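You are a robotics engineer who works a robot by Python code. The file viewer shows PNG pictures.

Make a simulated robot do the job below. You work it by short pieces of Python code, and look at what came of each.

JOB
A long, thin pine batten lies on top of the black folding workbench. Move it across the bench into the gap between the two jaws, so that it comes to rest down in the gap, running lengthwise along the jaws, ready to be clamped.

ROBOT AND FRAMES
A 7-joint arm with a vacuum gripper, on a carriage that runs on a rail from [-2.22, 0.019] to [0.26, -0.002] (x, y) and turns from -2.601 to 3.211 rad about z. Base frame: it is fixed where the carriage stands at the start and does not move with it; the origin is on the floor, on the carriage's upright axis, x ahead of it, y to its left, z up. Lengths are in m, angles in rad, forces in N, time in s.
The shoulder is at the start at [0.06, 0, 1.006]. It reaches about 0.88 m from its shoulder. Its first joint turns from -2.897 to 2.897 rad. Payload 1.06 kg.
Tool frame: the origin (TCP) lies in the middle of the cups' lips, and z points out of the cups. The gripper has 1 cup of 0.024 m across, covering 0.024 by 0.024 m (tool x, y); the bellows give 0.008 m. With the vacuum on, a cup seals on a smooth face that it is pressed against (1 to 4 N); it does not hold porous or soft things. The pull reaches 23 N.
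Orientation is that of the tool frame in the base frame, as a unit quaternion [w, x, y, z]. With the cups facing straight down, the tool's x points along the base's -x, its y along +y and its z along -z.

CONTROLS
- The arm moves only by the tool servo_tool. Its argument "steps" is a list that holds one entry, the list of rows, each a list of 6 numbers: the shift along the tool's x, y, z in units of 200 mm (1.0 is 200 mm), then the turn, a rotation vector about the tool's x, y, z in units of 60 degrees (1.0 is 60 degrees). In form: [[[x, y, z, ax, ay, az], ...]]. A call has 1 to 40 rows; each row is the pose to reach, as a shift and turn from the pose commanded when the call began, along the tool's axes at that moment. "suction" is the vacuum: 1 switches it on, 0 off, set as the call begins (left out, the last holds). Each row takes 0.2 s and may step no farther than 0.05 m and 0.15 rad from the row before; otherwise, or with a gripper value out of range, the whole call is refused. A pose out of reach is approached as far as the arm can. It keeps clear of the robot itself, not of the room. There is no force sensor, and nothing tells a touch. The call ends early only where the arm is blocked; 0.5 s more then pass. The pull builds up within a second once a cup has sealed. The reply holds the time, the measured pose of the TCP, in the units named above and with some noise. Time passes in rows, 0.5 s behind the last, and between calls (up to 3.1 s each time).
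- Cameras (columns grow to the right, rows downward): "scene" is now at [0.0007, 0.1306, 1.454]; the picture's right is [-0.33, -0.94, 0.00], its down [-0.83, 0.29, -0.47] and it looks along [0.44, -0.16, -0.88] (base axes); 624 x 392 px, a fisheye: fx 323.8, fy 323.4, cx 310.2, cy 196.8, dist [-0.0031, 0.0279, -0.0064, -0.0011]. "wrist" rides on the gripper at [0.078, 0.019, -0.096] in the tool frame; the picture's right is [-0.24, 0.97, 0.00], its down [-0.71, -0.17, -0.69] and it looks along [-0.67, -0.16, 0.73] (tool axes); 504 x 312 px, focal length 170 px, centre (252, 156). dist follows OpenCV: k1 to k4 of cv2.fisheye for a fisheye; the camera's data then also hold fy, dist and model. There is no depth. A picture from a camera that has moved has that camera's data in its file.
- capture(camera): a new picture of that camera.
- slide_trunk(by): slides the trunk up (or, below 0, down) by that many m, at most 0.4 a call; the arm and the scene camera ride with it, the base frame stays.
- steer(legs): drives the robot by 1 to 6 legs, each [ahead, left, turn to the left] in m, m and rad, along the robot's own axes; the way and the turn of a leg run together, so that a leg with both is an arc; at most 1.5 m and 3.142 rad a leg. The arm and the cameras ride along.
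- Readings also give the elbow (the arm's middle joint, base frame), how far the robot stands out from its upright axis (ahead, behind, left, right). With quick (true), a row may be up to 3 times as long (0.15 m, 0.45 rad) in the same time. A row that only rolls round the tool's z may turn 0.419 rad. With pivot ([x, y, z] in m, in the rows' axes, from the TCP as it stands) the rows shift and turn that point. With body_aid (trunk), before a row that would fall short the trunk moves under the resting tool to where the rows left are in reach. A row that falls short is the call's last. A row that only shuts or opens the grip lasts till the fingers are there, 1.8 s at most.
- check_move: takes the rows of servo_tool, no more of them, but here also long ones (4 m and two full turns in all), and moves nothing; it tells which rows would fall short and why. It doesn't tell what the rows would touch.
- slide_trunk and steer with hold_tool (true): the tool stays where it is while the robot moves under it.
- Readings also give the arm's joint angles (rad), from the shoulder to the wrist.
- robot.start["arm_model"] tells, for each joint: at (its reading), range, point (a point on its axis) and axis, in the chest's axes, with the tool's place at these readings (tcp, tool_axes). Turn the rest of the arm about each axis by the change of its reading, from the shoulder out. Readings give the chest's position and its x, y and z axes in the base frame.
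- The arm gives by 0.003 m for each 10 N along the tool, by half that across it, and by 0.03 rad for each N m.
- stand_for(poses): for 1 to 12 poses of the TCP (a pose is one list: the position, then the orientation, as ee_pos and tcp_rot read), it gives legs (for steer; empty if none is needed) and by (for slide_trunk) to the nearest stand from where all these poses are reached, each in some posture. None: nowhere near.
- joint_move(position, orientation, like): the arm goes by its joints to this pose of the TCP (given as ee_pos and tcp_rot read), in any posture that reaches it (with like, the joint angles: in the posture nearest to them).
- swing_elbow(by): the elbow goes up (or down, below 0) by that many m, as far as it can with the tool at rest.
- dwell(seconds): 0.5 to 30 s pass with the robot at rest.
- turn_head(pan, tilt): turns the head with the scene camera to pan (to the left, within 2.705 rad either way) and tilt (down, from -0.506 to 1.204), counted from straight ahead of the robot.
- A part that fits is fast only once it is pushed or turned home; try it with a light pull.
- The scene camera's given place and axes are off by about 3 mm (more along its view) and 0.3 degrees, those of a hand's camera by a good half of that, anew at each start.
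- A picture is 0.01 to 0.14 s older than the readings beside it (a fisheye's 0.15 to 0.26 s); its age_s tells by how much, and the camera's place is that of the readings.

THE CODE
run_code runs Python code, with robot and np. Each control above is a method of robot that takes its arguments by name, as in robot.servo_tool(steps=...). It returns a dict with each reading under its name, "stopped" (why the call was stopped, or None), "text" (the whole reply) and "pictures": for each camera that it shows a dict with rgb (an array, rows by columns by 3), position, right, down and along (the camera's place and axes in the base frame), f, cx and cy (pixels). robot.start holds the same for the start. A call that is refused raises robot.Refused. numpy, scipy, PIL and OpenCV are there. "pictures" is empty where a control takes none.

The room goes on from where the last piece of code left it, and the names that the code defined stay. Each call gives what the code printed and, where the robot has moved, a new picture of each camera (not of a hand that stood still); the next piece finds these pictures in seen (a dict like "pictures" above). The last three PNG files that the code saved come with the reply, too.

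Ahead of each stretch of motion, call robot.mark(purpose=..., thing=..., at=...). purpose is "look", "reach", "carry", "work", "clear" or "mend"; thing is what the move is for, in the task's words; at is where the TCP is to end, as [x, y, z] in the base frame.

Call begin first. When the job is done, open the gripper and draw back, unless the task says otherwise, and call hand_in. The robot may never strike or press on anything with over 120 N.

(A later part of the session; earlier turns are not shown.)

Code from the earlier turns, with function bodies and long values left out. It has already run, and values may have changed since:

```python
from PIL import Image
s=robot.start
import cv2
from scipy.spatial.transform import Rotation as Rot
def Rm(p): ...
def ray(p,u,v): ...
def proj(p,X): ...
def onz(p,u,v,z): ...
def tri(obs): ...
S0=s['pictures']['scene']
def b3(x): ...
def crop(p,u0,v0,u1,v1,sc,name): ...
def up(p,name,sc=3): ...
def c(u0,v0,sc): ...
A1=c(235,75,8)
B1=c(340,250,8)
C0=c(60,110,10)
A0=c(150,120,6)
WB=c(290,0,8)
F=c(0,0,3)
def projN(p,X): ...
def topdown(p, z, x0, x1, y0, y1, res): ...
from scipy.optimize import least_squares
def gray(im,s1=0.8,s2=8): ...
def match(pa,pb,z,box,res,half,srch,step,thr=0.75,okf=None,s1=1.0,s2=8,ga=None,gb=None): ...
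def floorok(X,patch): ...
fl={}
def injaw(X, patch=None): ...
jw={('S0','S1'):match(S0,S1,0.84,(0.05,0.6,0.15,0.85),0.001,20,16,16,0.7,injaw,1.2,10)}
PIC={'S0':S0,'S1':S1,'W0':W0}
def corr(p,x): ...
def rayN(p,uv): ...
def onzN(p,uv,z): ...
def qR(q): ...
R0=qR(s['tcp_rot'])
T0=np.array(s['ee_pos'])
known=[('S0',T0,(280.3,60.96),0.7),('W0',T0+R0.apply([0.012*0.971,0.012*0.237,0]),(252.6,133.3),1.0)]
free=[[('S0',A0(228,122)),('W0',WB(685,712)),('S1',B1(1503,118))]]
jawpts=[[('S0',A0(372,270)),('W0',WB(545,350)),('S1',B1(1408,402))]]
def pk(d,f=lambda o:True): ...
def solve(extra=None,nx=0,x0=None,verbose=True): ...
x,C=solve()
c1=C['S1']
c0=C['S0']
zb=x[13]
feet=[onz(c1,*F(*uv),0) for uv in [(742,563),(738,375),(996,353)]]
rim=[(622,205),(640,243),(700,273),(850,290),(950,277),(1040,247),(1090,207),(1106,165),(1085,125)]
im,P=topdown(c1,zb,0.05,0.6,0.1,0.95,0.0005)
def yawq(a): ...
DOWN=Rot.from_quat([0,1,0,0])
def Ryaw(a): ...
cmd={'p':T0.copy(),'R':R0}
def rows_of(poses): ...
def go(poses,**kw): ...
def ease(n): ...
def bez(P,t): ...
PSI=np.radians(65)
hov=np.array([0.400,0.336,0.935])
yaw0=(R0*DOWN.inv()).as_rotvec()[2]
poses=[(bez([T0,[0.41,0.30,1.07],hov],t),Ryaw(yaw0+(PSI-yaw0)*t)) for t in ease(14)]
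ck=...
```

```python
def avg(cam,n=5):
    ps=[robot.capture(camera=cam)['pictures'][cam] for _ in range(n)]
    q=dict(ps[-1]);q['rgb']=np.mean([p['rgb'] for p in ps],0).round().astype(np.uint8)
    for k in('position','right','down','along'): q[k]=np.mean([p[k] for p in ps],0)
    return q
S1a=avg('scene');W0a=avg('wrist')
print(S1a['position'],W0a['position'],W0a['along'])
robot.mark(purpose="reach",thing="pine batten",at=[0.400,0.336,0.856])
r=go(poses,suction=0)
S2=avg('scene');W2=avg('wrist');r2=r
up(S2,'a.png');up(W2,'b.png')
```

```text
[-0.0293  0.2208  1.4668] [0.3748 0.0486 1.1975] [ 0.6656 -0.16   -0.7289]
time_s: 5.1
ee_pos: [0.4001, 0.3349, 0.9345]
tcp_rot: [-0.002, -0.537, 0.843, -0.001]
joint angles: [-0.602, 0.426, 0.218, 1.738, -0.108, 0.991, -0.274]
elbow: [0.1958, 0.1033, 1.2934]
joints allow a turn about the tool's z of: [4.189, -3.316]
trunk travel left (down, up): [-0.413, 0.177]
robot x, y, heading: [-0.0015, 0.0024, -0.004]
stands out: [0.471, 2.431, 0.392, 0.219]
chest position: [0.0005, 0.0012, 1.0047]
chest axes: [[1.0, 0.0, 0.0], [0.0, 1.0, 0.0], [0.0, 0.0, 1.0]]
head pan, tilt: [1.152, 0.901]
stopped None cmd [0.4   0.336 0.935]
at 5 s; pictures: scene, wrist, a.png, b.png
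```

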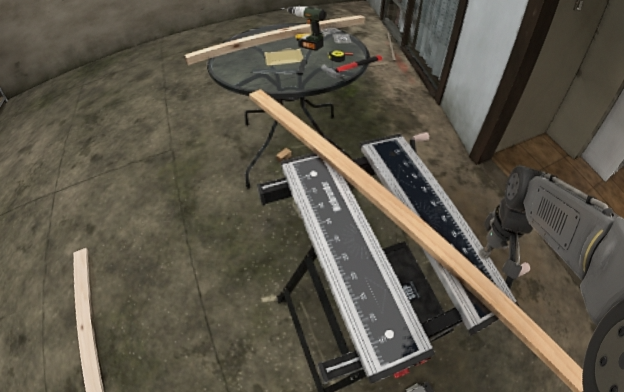

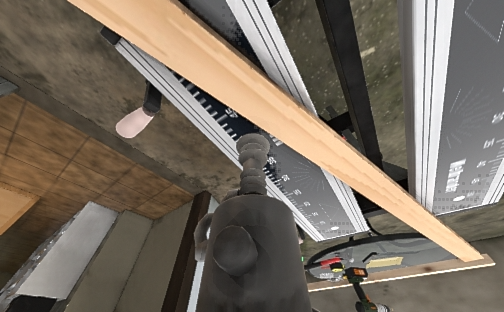

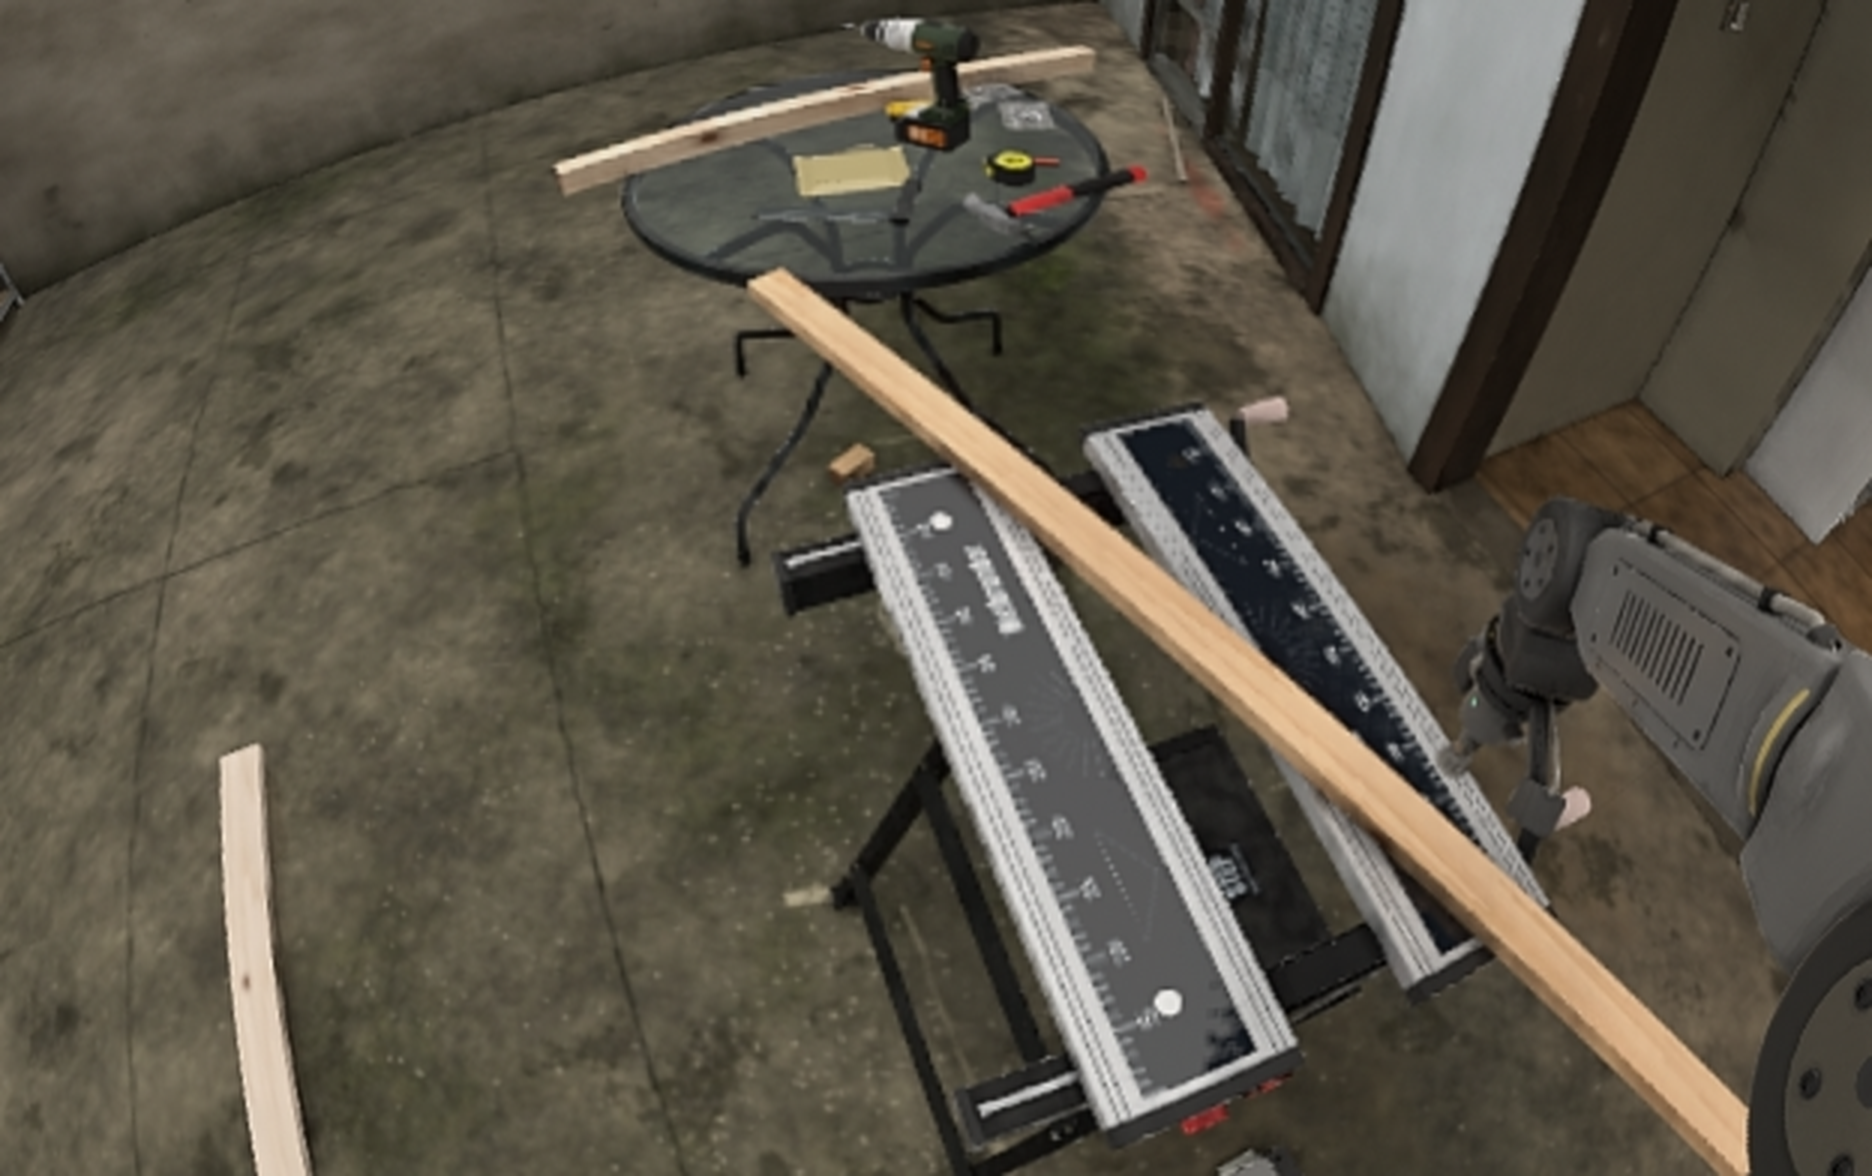

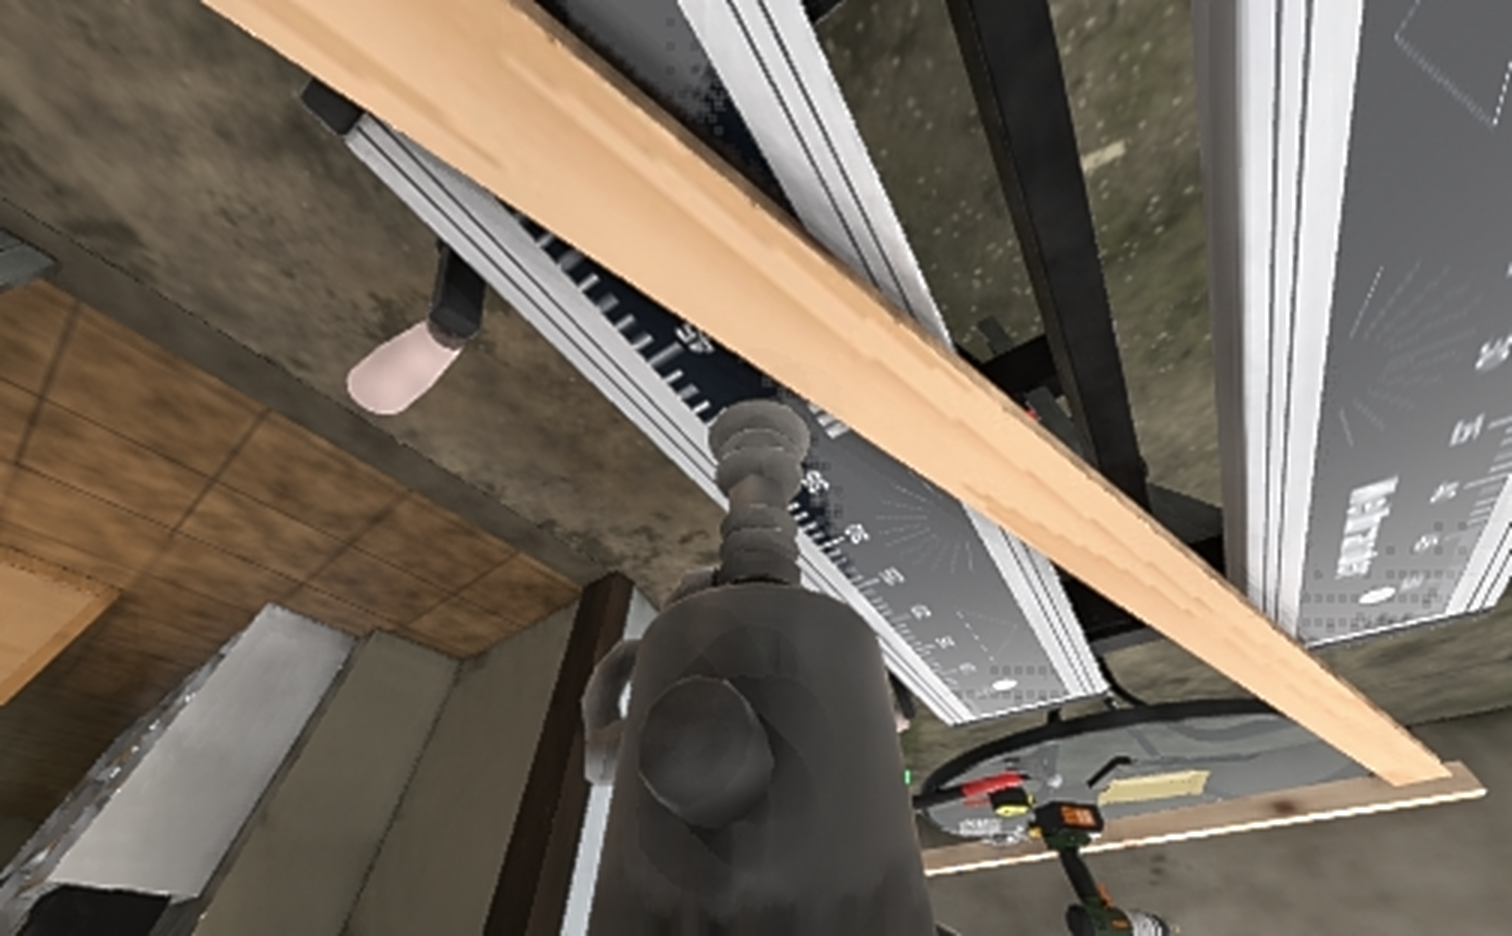

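```python
from scipy.ndimage import map_coordinates
PIC={'S0':S0,'S1':S1a,'W0':W0a,'S2':S2,'W2':W2}
xo=x.copy()
Cn={n:corr(p,xo) for n,p in PIC.items()}
for a,b in [('S1','S2'),('S0','W2'),('S2','W2'),('W0','W2')]:
    fl[a,b]=match(PIC[a],PIC[b],0,(-0.5,1.7,-1.0,2.2),0.005,16,8,14,0.75,floorok,ga=Cn[a],gb=Cn[b])
    print('floor',a,b,len(fl[a,b]))
for a,b in [('S1','S2'),('S0','W2'),('S2','W2')]:
    jw[a,b]=match(PIC[a],PIC[b],0.836,(0.05,0.6,0.15,0.85),0.001,20,12,12,0.7,injaw,1.6,10,ga=Cn[a],gb=Cn[b])
    print('jaw',a,b,len(jw[a,b]))
    if b=='W2':
        for o in jw[a,b][::3]: print('   ',o[2][:2],(o[3]-o[2])[:2],round(o[4],2))
ims=[topdown(Cn[n],0.836,0.1,0.55,0.1,0.9,0.0006)[0] for n in ('S2','W2')]
Image.fromarray(np.vstack(ims)).save('a.png')
crop(W2,420,225,504,280,14,'b.png');crop(W2,90,15,170,75,14,'c.png')
```

```text
floor S1 S2 270
floor S0 W2 68
floor S2 W2 33
floor W0 W2 70
jaw S1 S2 386
jaw S0 W2 131
    [0.496 0.77 ] [0.     0.0046] 0.84
    [0.484 0.734] [0.0004 0.0052] 0.72
    [0.484 0.65 ] [-0.0007  0.0047] 0.84
    [0.484 0.614] [-0.0008  0.0066] 0.78
    [0.472 0.686] [-0.001   0.0041] 0.73
    [0.472 0.65 ] [-0.0006  0.0041] 0.83
    [0.472 0.614] [-0.0004  0.0057] 0.82
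    [0.472 0.578] [-0.0007  0.0039] 0.78
    [0.472 0.542] [-0.0007  0.0033] 0.79
    [0.472 0.47 ] [-0.0012  0.0036] 0.7
    [0.46  0.734] [0.0005 0.0061] 0.76
    [0.46  0.698] [-0.0014  0.0034] 0.82
    [0.46  0.662] [-0.0014  0.0035] 0.81
    [0.46  0.626] [-0.0011  0.0048] 0.86
    [0.46 0.59] [-0.0013  0.0035] 0.91
    [0.46  0.554] [-0.0013  0.0031] 0.9
    [0.46  0.518] [0.0001 0.0041] 0.71
    [0.448 0.746] [0.0007 0.0066] 0.84
    [0.448 0.71 ] [0.0006 0.0057] 0.76
    [0.448 0.674] [-0.0012  0.0053] 0.85
    [0.448 0.638] [-0.001   0.0039] 0.86
    [0.448 0.602] [-0.0014  0.0028] 0.9
    [0.448 0.566] [-0.0007  0.0039] 0.96
    [0.448 0.53 ] [-0.0012  0.0034] 0.93
    [0.448 0.494] [-0.0017  0.0032] 0.77
    [0.436 0.722] [-0.0016  0.0063] 0.84
    [0.436 0.614] [-0.0009  0.004 ] 0.72
    [0.436 0.578] [-0.0008  0.0042] 0.88
    [0.436 0.542] [-0.0012  0.0032] 0.94
    [0.436 0.506] [-0.0012  0.0031] 0.91
    [0.436 0.47 ] [-0.0026  0.0045] 0.74
    [0.424 0.542] [-0.0009  0.0045] 0.81
    [0.424 0.506] [-0.0045  0.0047] 0.87
    [0.232 0.614] [-0.002   0.0042] 0.99
    [0.22  0.698] [-0.0024  0.0046] 0.98
    [0.22 0.65] [-0.0024  0.0045] 0.99
    [0.22  0.614] [-0.0023  0.0043] 0.99
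    [0.208 0.734] [-0.0028  0.0065] 0.93
    [0.208 0.698] [-0.0025  0.0046] 0.97
    [0.208 0.662] [-0.0024  0.0043] 0.98
    [0.208 0.626] [-0.0023  0.0043] 0.99
    [0.196 0.77 ] [-0.0024  0.0056] 0.92
    [0.196 0.734] [-0.0024  0.0067] 0.93
    [0.196 0.698] [-0.0023  0.0047] 0.9
jaw S2 W2 124
    [0.496 0.77 ] [0.0003 0.0036] 0.8
    [0.484 0.698] [-0.001   0.0014] 0.78
    [0.484 0.626] [-0.0015  0.0036] 0.77
    [0.472 0.686] [-0.001   0.0022] 0.71
    [0.472 0.65 ] [-0.001   0.0026] 0.82
    [0.472 0.614] [-0.0011  0.0032] 0.79
    [0.472 0.578] [-0.0018  0.0028] 0.74
    [0.472 0.542] [-0.0015  0.0028] 0.8
    [0.472 0.47 ] [-0.0022  0.0028] 0.76
    [0.46  0.698] [-0.0013  0.0022] 0.83
    [0.46  0.662] [-0.0016  0.0023] 0.85
    [0.46  0.626] [-0.0015  0.0035] 0.88
    [0.46 0.59] [-0.0027  0.0024] 0.91
    [0.46  0.554] [-0.0014  0.0024] 0.89
    [0.46  0.482] [-0.0016  0.0031] 0.7
    [0.448 0.698] [-0.0009  0.0023] 0.77
    [0.448 0.662] [-0.0014  0.002 ] 0.79
    [0.448 0.626] [-0.0013  0.0032] 0.9
    [0.448 0.59 ] [-0.0026  0.0021] 0.9
    [0.448 0.554] [-0.0013  0.0021] 0.93
    [0.448 0.518] [-0.0018  0.0032] 0.88
    [0.448 0.482] [-0.0022  0.0031] 0.72
    [0.436 0.674] [-0.002   0.0013] 0.91
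    [0.436 0.638] [-0.0017  0.0037] 0.82
    [0.436 0.602] [-0.0021  0.0031] 0.79
    [0.436 0.566] [-0.0015  0.0029] 0.85
    [0.436 0.53 ] [-0.0018  0.0029] 0.92
    [0.436 0.494] [-0.0019  0.003 ] 0.91
    [0.436 0.458] [-0.0046 -0.001 ] 0.78
    [0.424 0.53 ] [-0.0021  0.0031] 0.89
    [0.232 0.638] [-0.0026  0.0035] 0.98
    [0.232 0.602] [-0.0021  0.0038] 0.99
    [0.22  0.662] [-0.0027  0.0036] 0.97
    [0.22  0.626] [-0.0027  0.0035] 0.98
    [0.208 0.746] [-0.0032  0.0049] 0.91
    [0.208 0.71 ] [-0.0027  0.0033] 0.95
    [0.208 0.674] [-0.0025  0.0036] 0.95
    [0.208 0.638] [-0.0026  0.0034] 0.97
    [0.208 0.602] [-0.0026  0.0041] 0.93
    [0.196 0.758] [-0.0021  0.0047] 0.9
    [0.196 0.722] [-0.0034  0.0016] 0.81
    [0.196 0.686] [-0.0021  0.0046] 0.87
at 5 s; pictures: a.png, b.png, c.png
```

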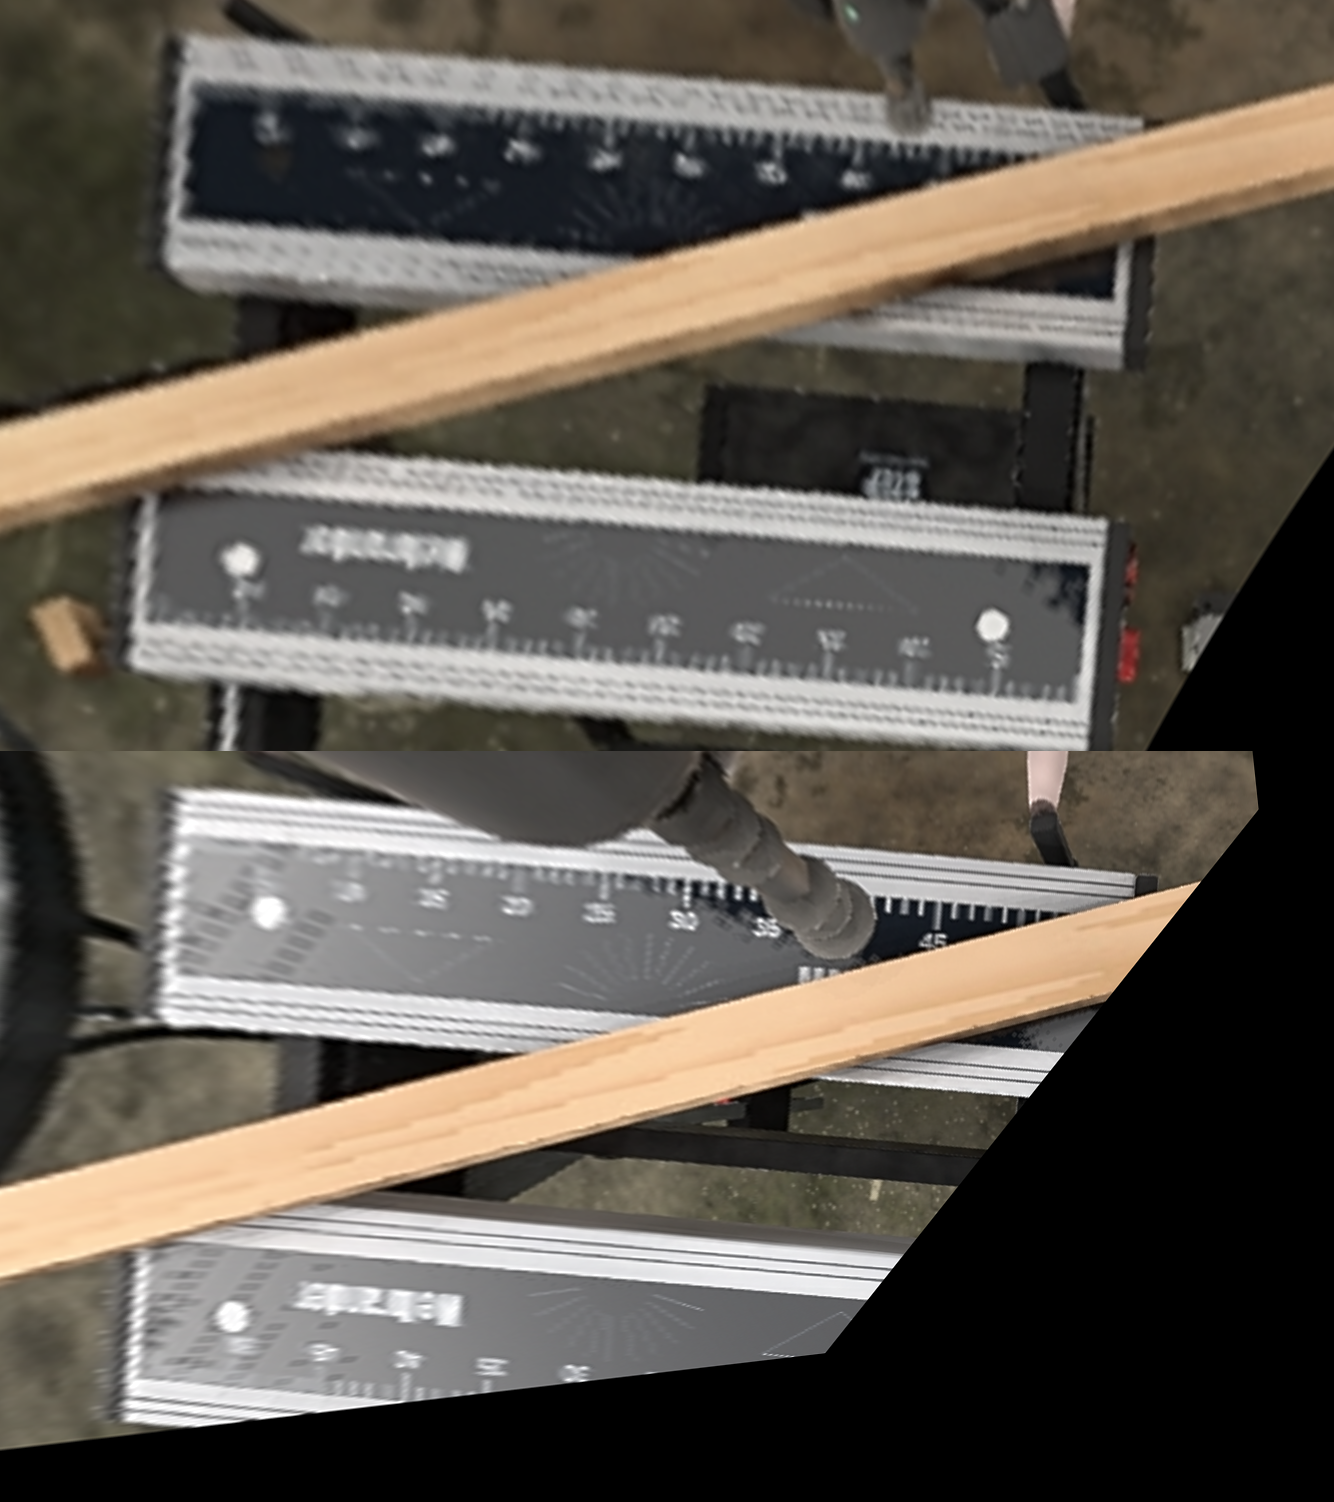

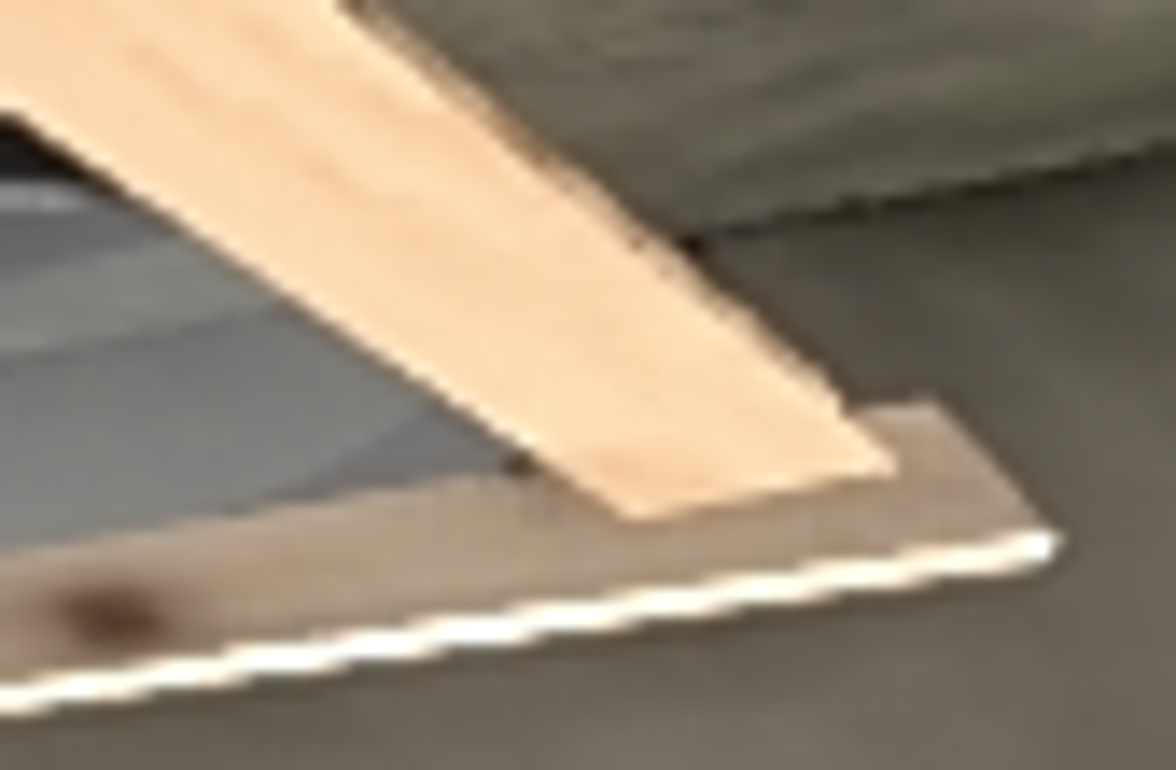

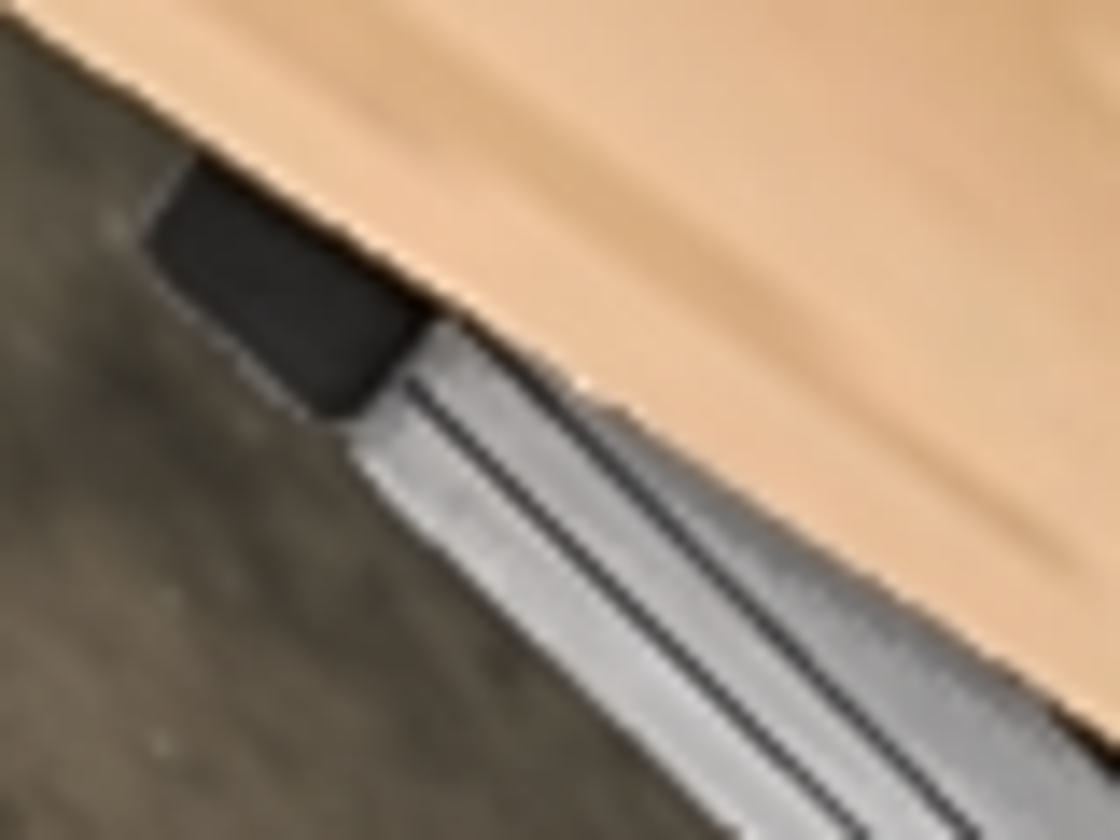

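```python
def bpt(b,sl,t,z):
    # b: cx,cy,theta,L,w,ztop ; sl along (+y-ish), t across (+x-ish)
    d=np.array([np.cos(b[2]),np.sin(b[2])]);n=np.array([d[1],-d[0]])
    sl=np.atleast_1d(sl).astype(float);t=np.broadcast_to(t,sl.shape)
    return np.c_[b[:2]+sl[:,None]*d+t[:,None]*n,np.full(len(sl),z)]
def woodness(p):
    g=p['rgb'].astype(float);return g[...,0]-g[...,2]
def findedge(p,uv,nrm,img,rng=3.5,mind=18):
    # nrm points outward (wood -> background)
    ts=np.arange(-rng-2,rng+2.01,0.1);tg=np.array([-nrm[1],nrm[0]])
    pts=uv+ts[:,None]*nrm
    if pts[:,0].min()<1 or pts[:,1].min()<1 or pts[:,0].max()>img.shape[1]-2 or pts[:,1].max()>img.shape[0]-2: return None
    v=np.mean([map_coordinates(img,[(pts+k*tg)[:,1],(pts+k*tg)[:,0]],order=1) for k in(-1,0,1)],0)
    g=-np.gradient(cv2.GaussianBlur(v[:,None],(1,0),0,sigmaY=5)[:,0]) if False else -np.gradient(np.convolve(np.pad(v,7,'edge'),np.hanning(15)/np.hanning(15).sum(),'valid'))
    i=np.argmax(g[20:-20])+20
    if v[i-18]-v[i+18]<mind: return None
    w=np.clip(g[i-12:i+13],0,None)
    return uv+(ts[i-12:i+13]@w/w.sum())*nrm
def edges(Cc,b,zb,names):
    E=[]
    for n in names:
        p=Cc[n];img=woodness(PIC[n])
        for kind,t,z,sg in(('far',b[4]/2,b[5],1),('nearbot',-b[4]/2,zb,-1)):
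            pts=[]
            for sl in np.arange(-0.84,0.85,0.02):
                u=projN(p,bpt(b,[sl,sl+0.005],t,z));tg=(u[1]-u[0]);
                if np.abs(u).max()>2000: continue
                tg/=np.linalg.norm(tg);nr=np.array([-tg[1],tg[0]])
                if nr@(u[0]-projN(p,bpt(b,[sl],0,b[5]))[0])<0: nr=-nr
                e=findedge(p,u[0],nr,img,mind=30)
                if e is not None: pts.append(e)
            if pts: E.append((n,kind,np.array(pts)))
    return E
b0=np.array([0.400,0.336,np.radians(104.4),1.75,0.045,0.856])
WC=c(420,225,14);WD=c(90,15,14)
jawpts=[[('S0',A0(372,270)),('W0',WB(545,350)),('S1',B1(1408,402)),('W2',WD(345,445))]]
R2=qR(r2['tcp_rot']);T2=np.array(r2['ee_pos'])
known=known[:2]
corners=[('S1',A1(110,152),1,-1),('S1',A1(200,113),1,1),('W0',C0(172,537),-1,-1),('W0',C0(335,632),-1,1),('W2',WC(632,524),1,1),('W2',WC(905,470),1,-1)]
def extra(Cc,x):
    b=x[14:20];r=[]
    for n,kind,pts in E:
        t,z=(b[4]/2,b[5]) if kind=='far' else (-b[4]/2,x[13])
        P=bpt(b,[-0.5,0.5],t,z)-Cc[n]['position'];N=np.cross(P[0],P[1]);N/=np.linalg.norm(N)
        w=min(1,np.sqrt(8/len(pts)))/(0.3 if kind=='far' else 0.7)
        r.append(rayN(Cc[n],pts)@N*PIC[n]['f']*w)
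    for n,uv,a,t in corners: r.append((projN(Cc[n],bpt(b,[a*b[3]/2],t*b[4]/2,b[5]))[0]-uv)/0.5)
    return np.concatenate(r)
E=[]
x,C=solve(verbose=True)
b=b0
for it in range(2):
    E=edges(C,b,x[13],list(PIC))
    print([(n,k,len(p)) for n,k,p in E])
    x,C=solve(extra,6,b);b=x[14:20]
print('batten',b,np.degrees(b[2]),'bench z',x[13])
for n,uv,a,t in corners: print(n,projN(C[n],bpt(b,[a*b[3]/2],t*b[4]/2,b[5]))[0]-uv)
```

```text
cost 191.36528474645576 3015
[-0.0006 -0.0009  0.0021  0.0051 -0.0031  0.0039  0.0005 -0.0005 -0.0015
  0.0009 -0.001  -0.0017 -0.0005  0.8431]
[0.0005 0.0008 0.0013 0.0008 0.0013 0.0018 0.0008 0.0008 0.0015 0.0011
 0.0016 0.0017 0.0027 0.0017]
[[-0.0001 -0.0002  0.0015  0.0006  0.0002  0.0004]
 [-0.0001  0.0002 -0.0003  0.0001 -0.0002 -0.0014]
 [ 0.0004  0.0002 -0.0006 -0.0002 -0.0005 -0.0012]
 [-0.      0.0001 -0.0002  0.0003 -0.0002  0.0004]
 [-0.0001 -0.0006  0.0007 -0.0006  0.0003  0.0014]]
[('S0', 'far', 54), ('S0', 'nearbot', 47), ('S1', 'far', 64), ('S1', 'nearbot', 60), ('W0', 'far', 39), ('W0', 'nearbot', 35), ('S2', 'far', 62), ('S2', 'nearbot', 59), ('W2', 'far', 49), ('W2', 'nearbot', 46)]
cost 246.9325043102875 3542
[-0.0005 -0.0015  0.0015  0.0047 -0.0033  0.0026 -0.0001 -0.0005 -0.0012
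  0.0006 -0.0005 -0.0027 -0.0012  0.8424  0.3971  0.3326  1.8236  1.7389
  0.0448  0.8622]
[0.0005 0.0009 0.0014 0.0008 0.0011 0.0016 0.0006 0.0009 0.0016 0.0014
 0.0015 0.0017 0.0029 0.0018 0.001  0.0023 0.0018 0.0052 0.0005 0.002 ]
[[-0.0001 -0.0002  0.0016  0.0001 -0.0005  0.0003]
 [-0.0001  0.0001 -0.0003 -0.0002  0.     -0.0013]
 [ 0.0001  0.0003 -0.0009 -0.0002 -0.0014 -0.001 ]
 [-0.      0.0001 -0.0002 -0.      0.      0.0005]
 [ 0.0001 -0.0003  0.0009 -0.0014  0.0005  0.0014]]
[('S0', 'far', 54), ('S0', 'nearbot', 47), ('S1', 'far', 64), ('S1', 'nearbot', 59), ('W0', 'far', 39), ('W0', 'nearbot', 35), ('S2', 'far', 61), ('S2', 'nearbot', 59), ('W2', 'far', 50), ('W2', 'nearbot', 47)]
cost 235.91578347235495 3542
[-0.0005 -0.0015  0.0015  0.0047 -0.0033  0.0025 -0.0001 -0.0005 -0.0013
  0.0006 -0.0005 -0.0027 -0.0012  0.8424  0.397   0.3325  1.8236  1.7384
  0.045   0.8623]
[0.0005 0.0009 0.0014 0.0008 0.0011 0.0016 0.0006 0.0009 0.0016 0.0014
 0.0015 0.0017 0.0029 0.0018 0.001  0.0023 0.0018 0.0052 0.0005 0.002 ]
[[-0.0001 -0.0002  0.0016  0.0001 -0.0005  0.0003]
 [-0.0001  0.0001 -0.0003 -0.0002  0.     -0.0013]
 [ 0.0001  0.0003 -0.0009 -0.0002 -0.0014 -0.001 ]
 [-0.      0.0001 -0.0003 -0.      0.      0.0005]
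 [ 0.0002 -0.0002  0.0009 -0.0014  0.0005  0.0015]]
batten [0.397  0.3325 1.8236 1.7384 0.045  0.8623] 104.4850282701295 bench z 0.8423922294646708
S1 [-0.0642 -0.1396]
S1 [-0.2572  0.0177]
W0 [0.024  0.3051]
W0 [0.1873 0.0844]
W2 [-0.2828 -0.1481]
W2 [-0.8834  0.1276]
at 5 s; pictures: none, as the robot has not moved
```

```python
G=np.array([0.3972,0.3328,0.857])
robot.mark(purpose="reach",thing="pine batten",at=list(map(float,G)))
zs=[0.928,0.912,0.893,0.877,0.867,0.861,0.858,0.857,0.857,0.857]
p0=cmd['p'].copy()
poses=[(np.r_[p0[:2]+(G[:2]-p0[:2])*min(1,(i+1)/4),z],Ryaw(PSI)) for i,z in enumerate(zs)]
r3=go(poses,suction=1)
S3=avg('scene',3);W3=avg('wrist',3)
up(W3,'b.png');crop(W3,228,124,278,204,14,'c.png')
print({k:v for k,v in r3.items() if k not in('pictures','text')})
```

```text
time_s: 7.1
ee_pos: [0.3977, 0.3324, 0.8593]
tcp_rot: [-0.002, -0.537, 0.843, -0.001]
joint angles: [-0.614, 0.536, 0.201, 1.815, -0.143, 0.806, -0.246]
elbow: [0.2214, 0.1216, 1.273]
joints allow a turn about the tool's z of: [4.189, -3.491]
trunk travel left (down, up): [-0.413, 0.177]
robot x, y, heading: [-0.0015, 0.0024, -0.004]
stands out: [0.471, 2.431, 0.39, 0.219]
chest position: [-0.001, -0.001, 1.0062]
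chest axes: [[1.0, 0.0, 0.0007], [0.0, 1.0, 0.0005], [-0.0007, -0.0005, 1.0]]
head pan, tilt: [1.152, 0.901]
stopped None cmd [0.3972 0.3328 0.857 ]
{'stopped': None, 'time_s': 7.1, 'ee_pos': [0.3977, 0.3324, 0.8593], 'tcp_rot': [-0.002, -0.537, 0.843, -0.001], 'joint angles': [-0.614, 0.536, 0.201, 1.815, -0.143, 0.806, -0.246], 'elbow': [0.2214, 0.1216, 1.273], "joints allow a turn about the tool's z of": [4.189, -3.491], 'trunk travel left (down, up)': [-0.413, 0.177], 'robot x, y, heading': [-0.0015, 0.0024, -0.004], 'stands out': [0.471, 2.431, 0.39, 0.219], 'chest position': [-0.001, -0.001, 1.0062], 'chest axes': [[1.0, 0.0, 0.0007], [0.0, 1.0, 0.0005], [-0.0007, -0.0005, 1.0]], 'head pan, tilt': [1.152, 0.901]}
at 7 s; pictures: scene, wrist, b.png, c.png
```

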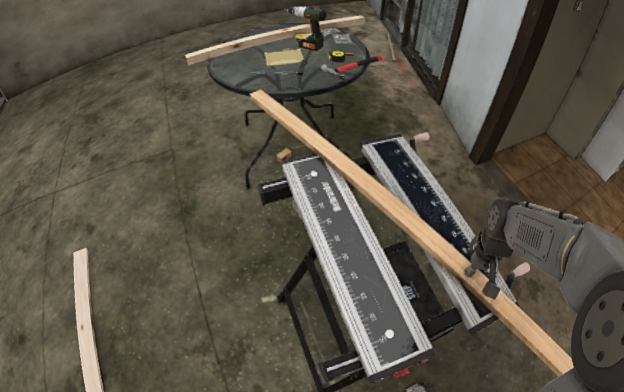

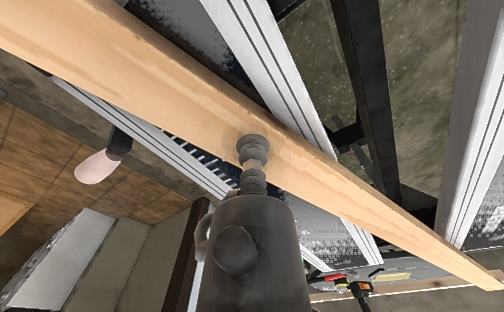

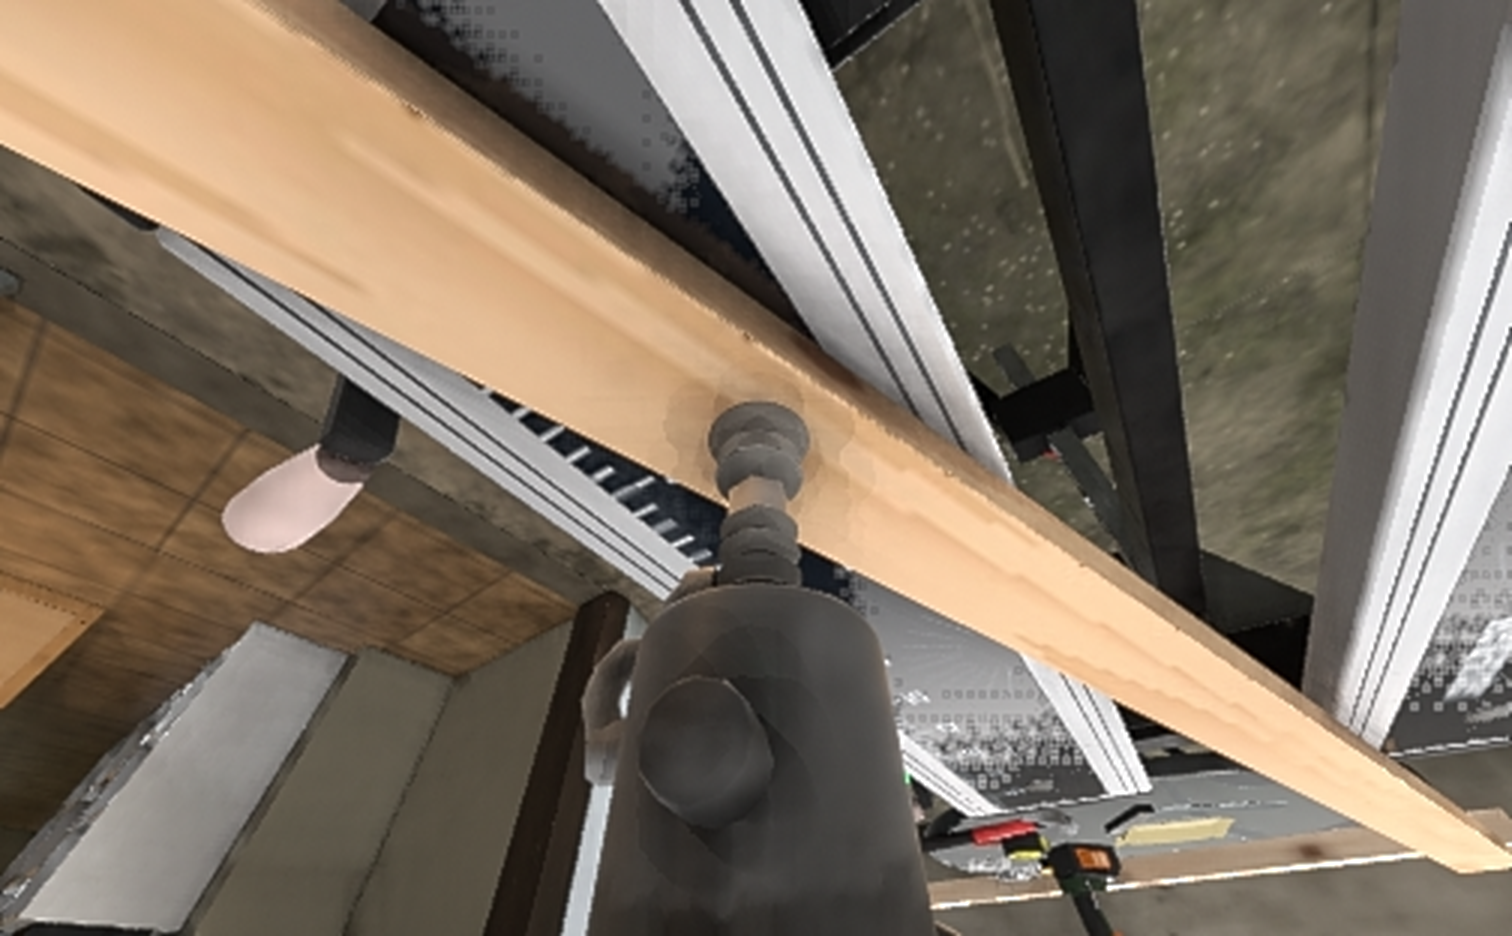

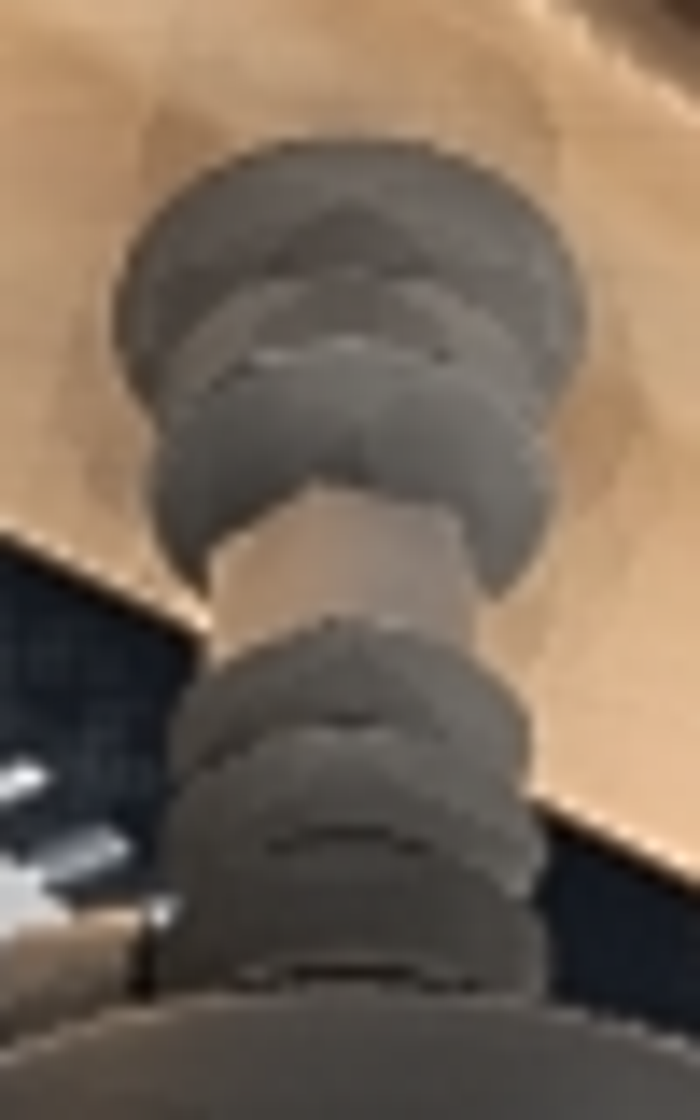

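```python
PIC['W3']=W3;PIC['S3']=S3
print(W3['position'],W2['position'],S3['position'],S2['position'])
Cn={n:(C[n] if n in C else corr(p,x)) for n,p in PIC.items()}
zb=x[13]
for a,b_ in [('W2','W3'),('S2','S3')]:
    fl[a,b_]=match(PIC[a],PIC[b_],0,(-0.5,1.7,-1.0,2.2),0.005,16,8,14,0.75,floorok,ga=Cn[a],gb=Cn[b_]);print(len(fl[a,b_]))
jw['S2','S3']=match(S2,S3,zb,(0.05,0.6,0.15,0.85),0.001,20,12,16,0.85,injaw,1.6,10,ga=Cn['S2'],gb=Cn['S3'])
ims=[topdown(Cn[n],b[5],0.3,0.52,0.18,0.55,0.0003)[0] for n in ('W2','W3')]
Image.fromarray(np.vstack(ims)).save('a.png')
C=Cn
for it in range(2):
    E=edges(C,b,x[13],list(PIC))
    x,C=solve(extra,6,b,verbose=(it==1));b=x[14:20]
print('batten',b,np.degrees(b[2]),'bench z',x[13])
print('W3 cam shift',C['W3']['position']-corr(W3,x)['position'])
```

```text
[0.3449 0.2682 0.9541] [0.3496 0.2736 1.0305] [-0.0303  0.2202  1.4669] [-0.0293  0.2208  1.4668]
10
263
cost 258.08964526593525 4675
[-0.0006 -0.0013  0.002   0.0043 -0.0034  0.0021 -0.0005 -0.0001 -0.001
  0.0014 -0.0003 -0.0036 -0.002   0.8414  0.3974  0.3319  1.8238  1.7417
  0.0454  0.8608]
[0.0005 0.0008 0.0013 0.0008 0.0011 0.0015 0.0007 0.0008 0.0016 0.0011
 0.0014 0.0016 0.0033 0.0018 0.001  0.0023 0.0018 0.0052 0.0005 0.0019]
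[[-0.0001 -0.0002  0.0016 -0.0002 -0.0008  0.0001]
 [-0.0001  0.0001 -0.0003 -0.0002  0.0001 -0.0015]
 [ 0.      0.0004 -0.0013 -0.0002 -0.002  -0.0014]
 [-0.      0.0001 -0.0002 -0.      0.0001  0.0004]
 [-0.0002 -0.0003  0.     -0.001   0.0004  0.0011]
 [ 0.0016  0.0001  0.0015 -0.0003  0.0001  0.0003]
 [-0.0001  0.     -0.     -0.0001  0.0001  0.0004]]
batten [0.3974 0.3319 1.8238 1.7417 0.0454 0.8608] 104.49574195548846 bench z 0.841360314347799
W3 cam shift [0.0016 0.0001 0.0015]
at 7 s; pictures: a.png
```

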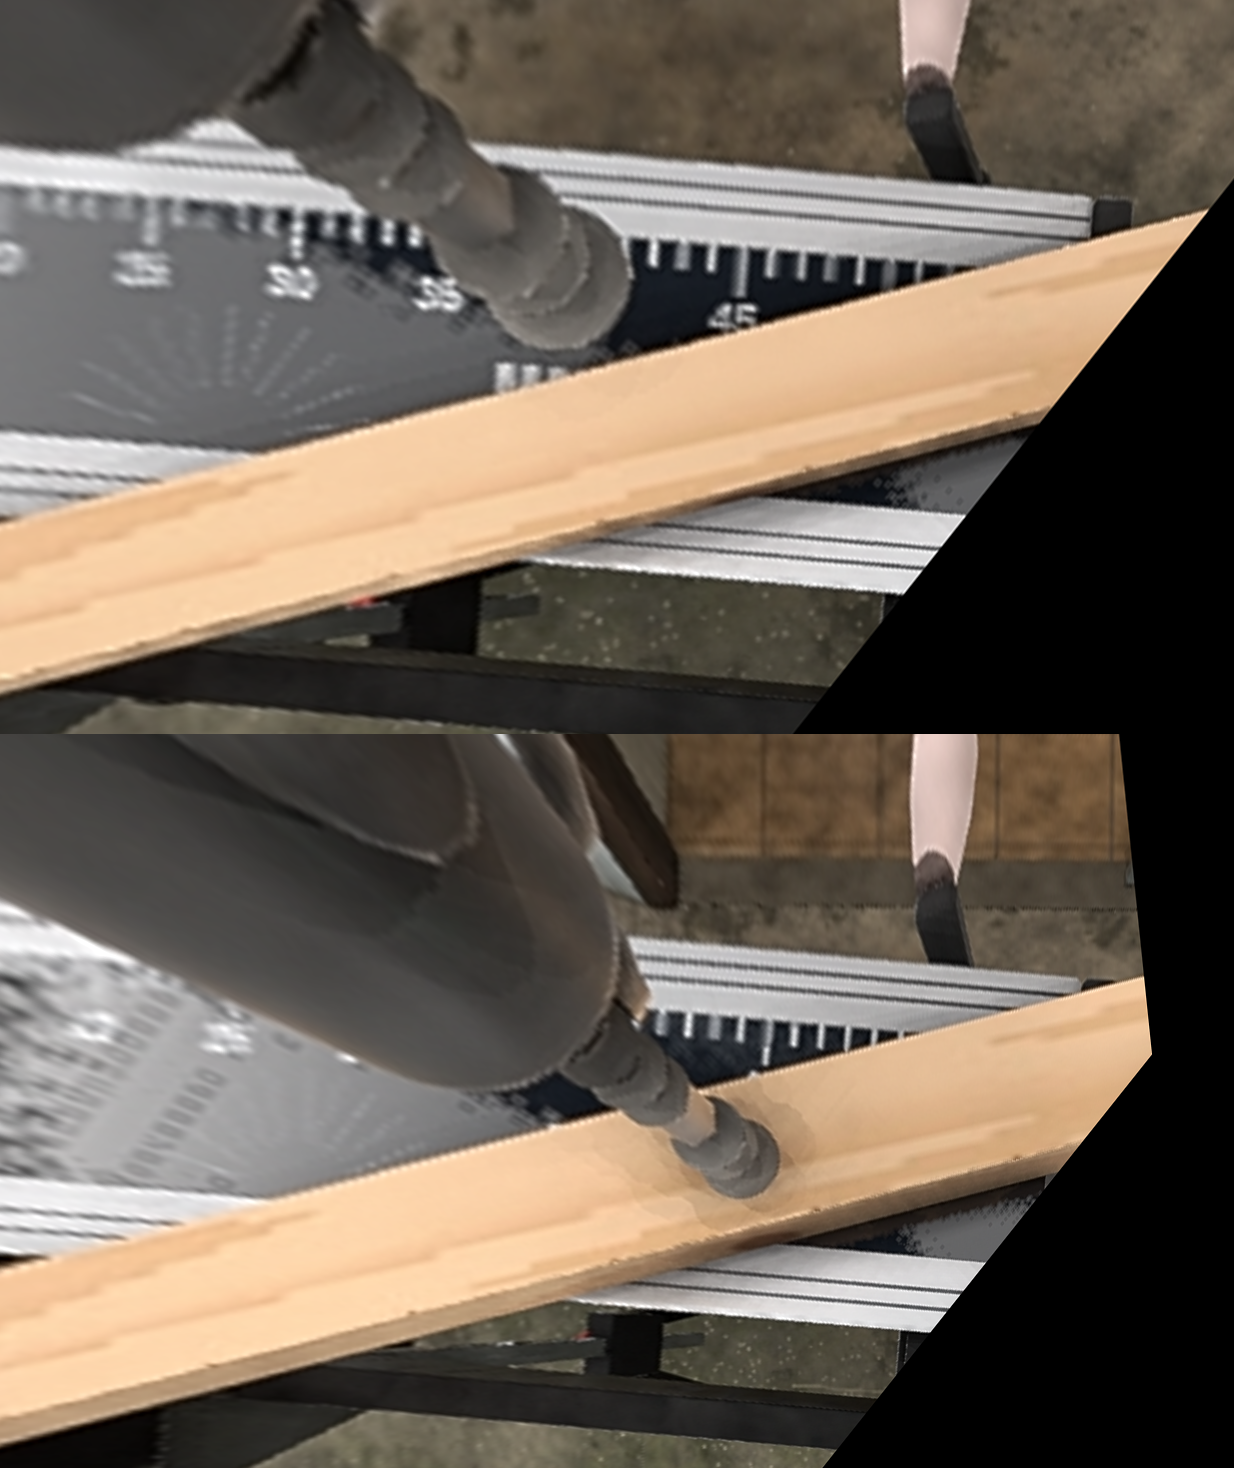

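```python
def strip(p,b,z,s0=-0.15,s1=0.25,t0=-0.045,t1=0.045,res=0.00025):
    d=np.array([np.cos(b[2]),np.sin(b[2])]);n=np.array([d[1],-d[0]])
    S_,T_=np.meshgrid(np.arange(s1,s0,-res),np.arange(t1,t0,-res))
    P=np.concatenate([b[:2]+S_[...,None]*d+T_[...,None]*n,np.full(S_.shape+(1,),z)],-1)
    uv=np.clip(projN(p,P),-1e4,1e4).astype(np.float32)
    return cv2.remap(p['rgb'],uv[...,0],uv[...,1],cv2.INTER_CUBIC)
w2=corr(W2,x);w3=corr(W3,x)
print(w2['position'],w3['position'])
def enh(im): 
    g=im[...,2].astype(float);return np.clip((g-100)*3,0,255).astype(np.uint8)
ims=[enh(strip(p,b,z)) for z in(0.861,0.855) for p in(w2,w3)]
Image.fromarray(np.vstack(ims)).save('a.png')
for z in (0.863,0.861,0.858,0.855,0.852,0.849):
    o=[]
    for p in (w2,w3):
        im=strip(p,b,z,0.04,0.12).astype(float);pr=im[...,0].mean(1);g=np.gradient(pr)
        i1=np.argmax(g[:150]);i2=230+np.argmin(g[230:275]);o.append((45-i1*0.25,45-i2*0.25,(i2-i1)*0.25))
    print(z,o)
```

```text
[0.3495 0.2727 1.0312] [0.3448 0.2673 0.9548]
0.863 [(np.float64(21.5), np.float64(-23.25), np.float64(44.75)), (np.float64(17.5), np.float64(-21.25), np.float64(38.75))]
0.861 [(np.float64(22.5), np.float64(-23.0), np.float64(45.5)), (np.float64(19.5), np.float64(-20.25), np.float64(39.75))]
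0.858 [(np.float64(24.0), np.float64(-22.25), np.float64(46.25)), (np.float64(22.25), np.float64(-23.5), np.float64(45.75))]
0.855 [(np.float64(25.5), np.float64(-21.5), np.float64(47.0)), (np.float64(25.0), np.float64(-22.5), np.float64(47.5))]
0.852 [(np.float64(27.0), np.float64(-21.0), np.float64(48.0)), (np.float64(27.75), np.float64(-21.25), np.float64(49.0))]
0.849 [(np.float64(28.5), np.float64(-20.25), np.float64(48.75)), (np.float64(30.5), np.float64(-19.75), np.float64(50.25))]
at 7 s; pictures: a.png
```

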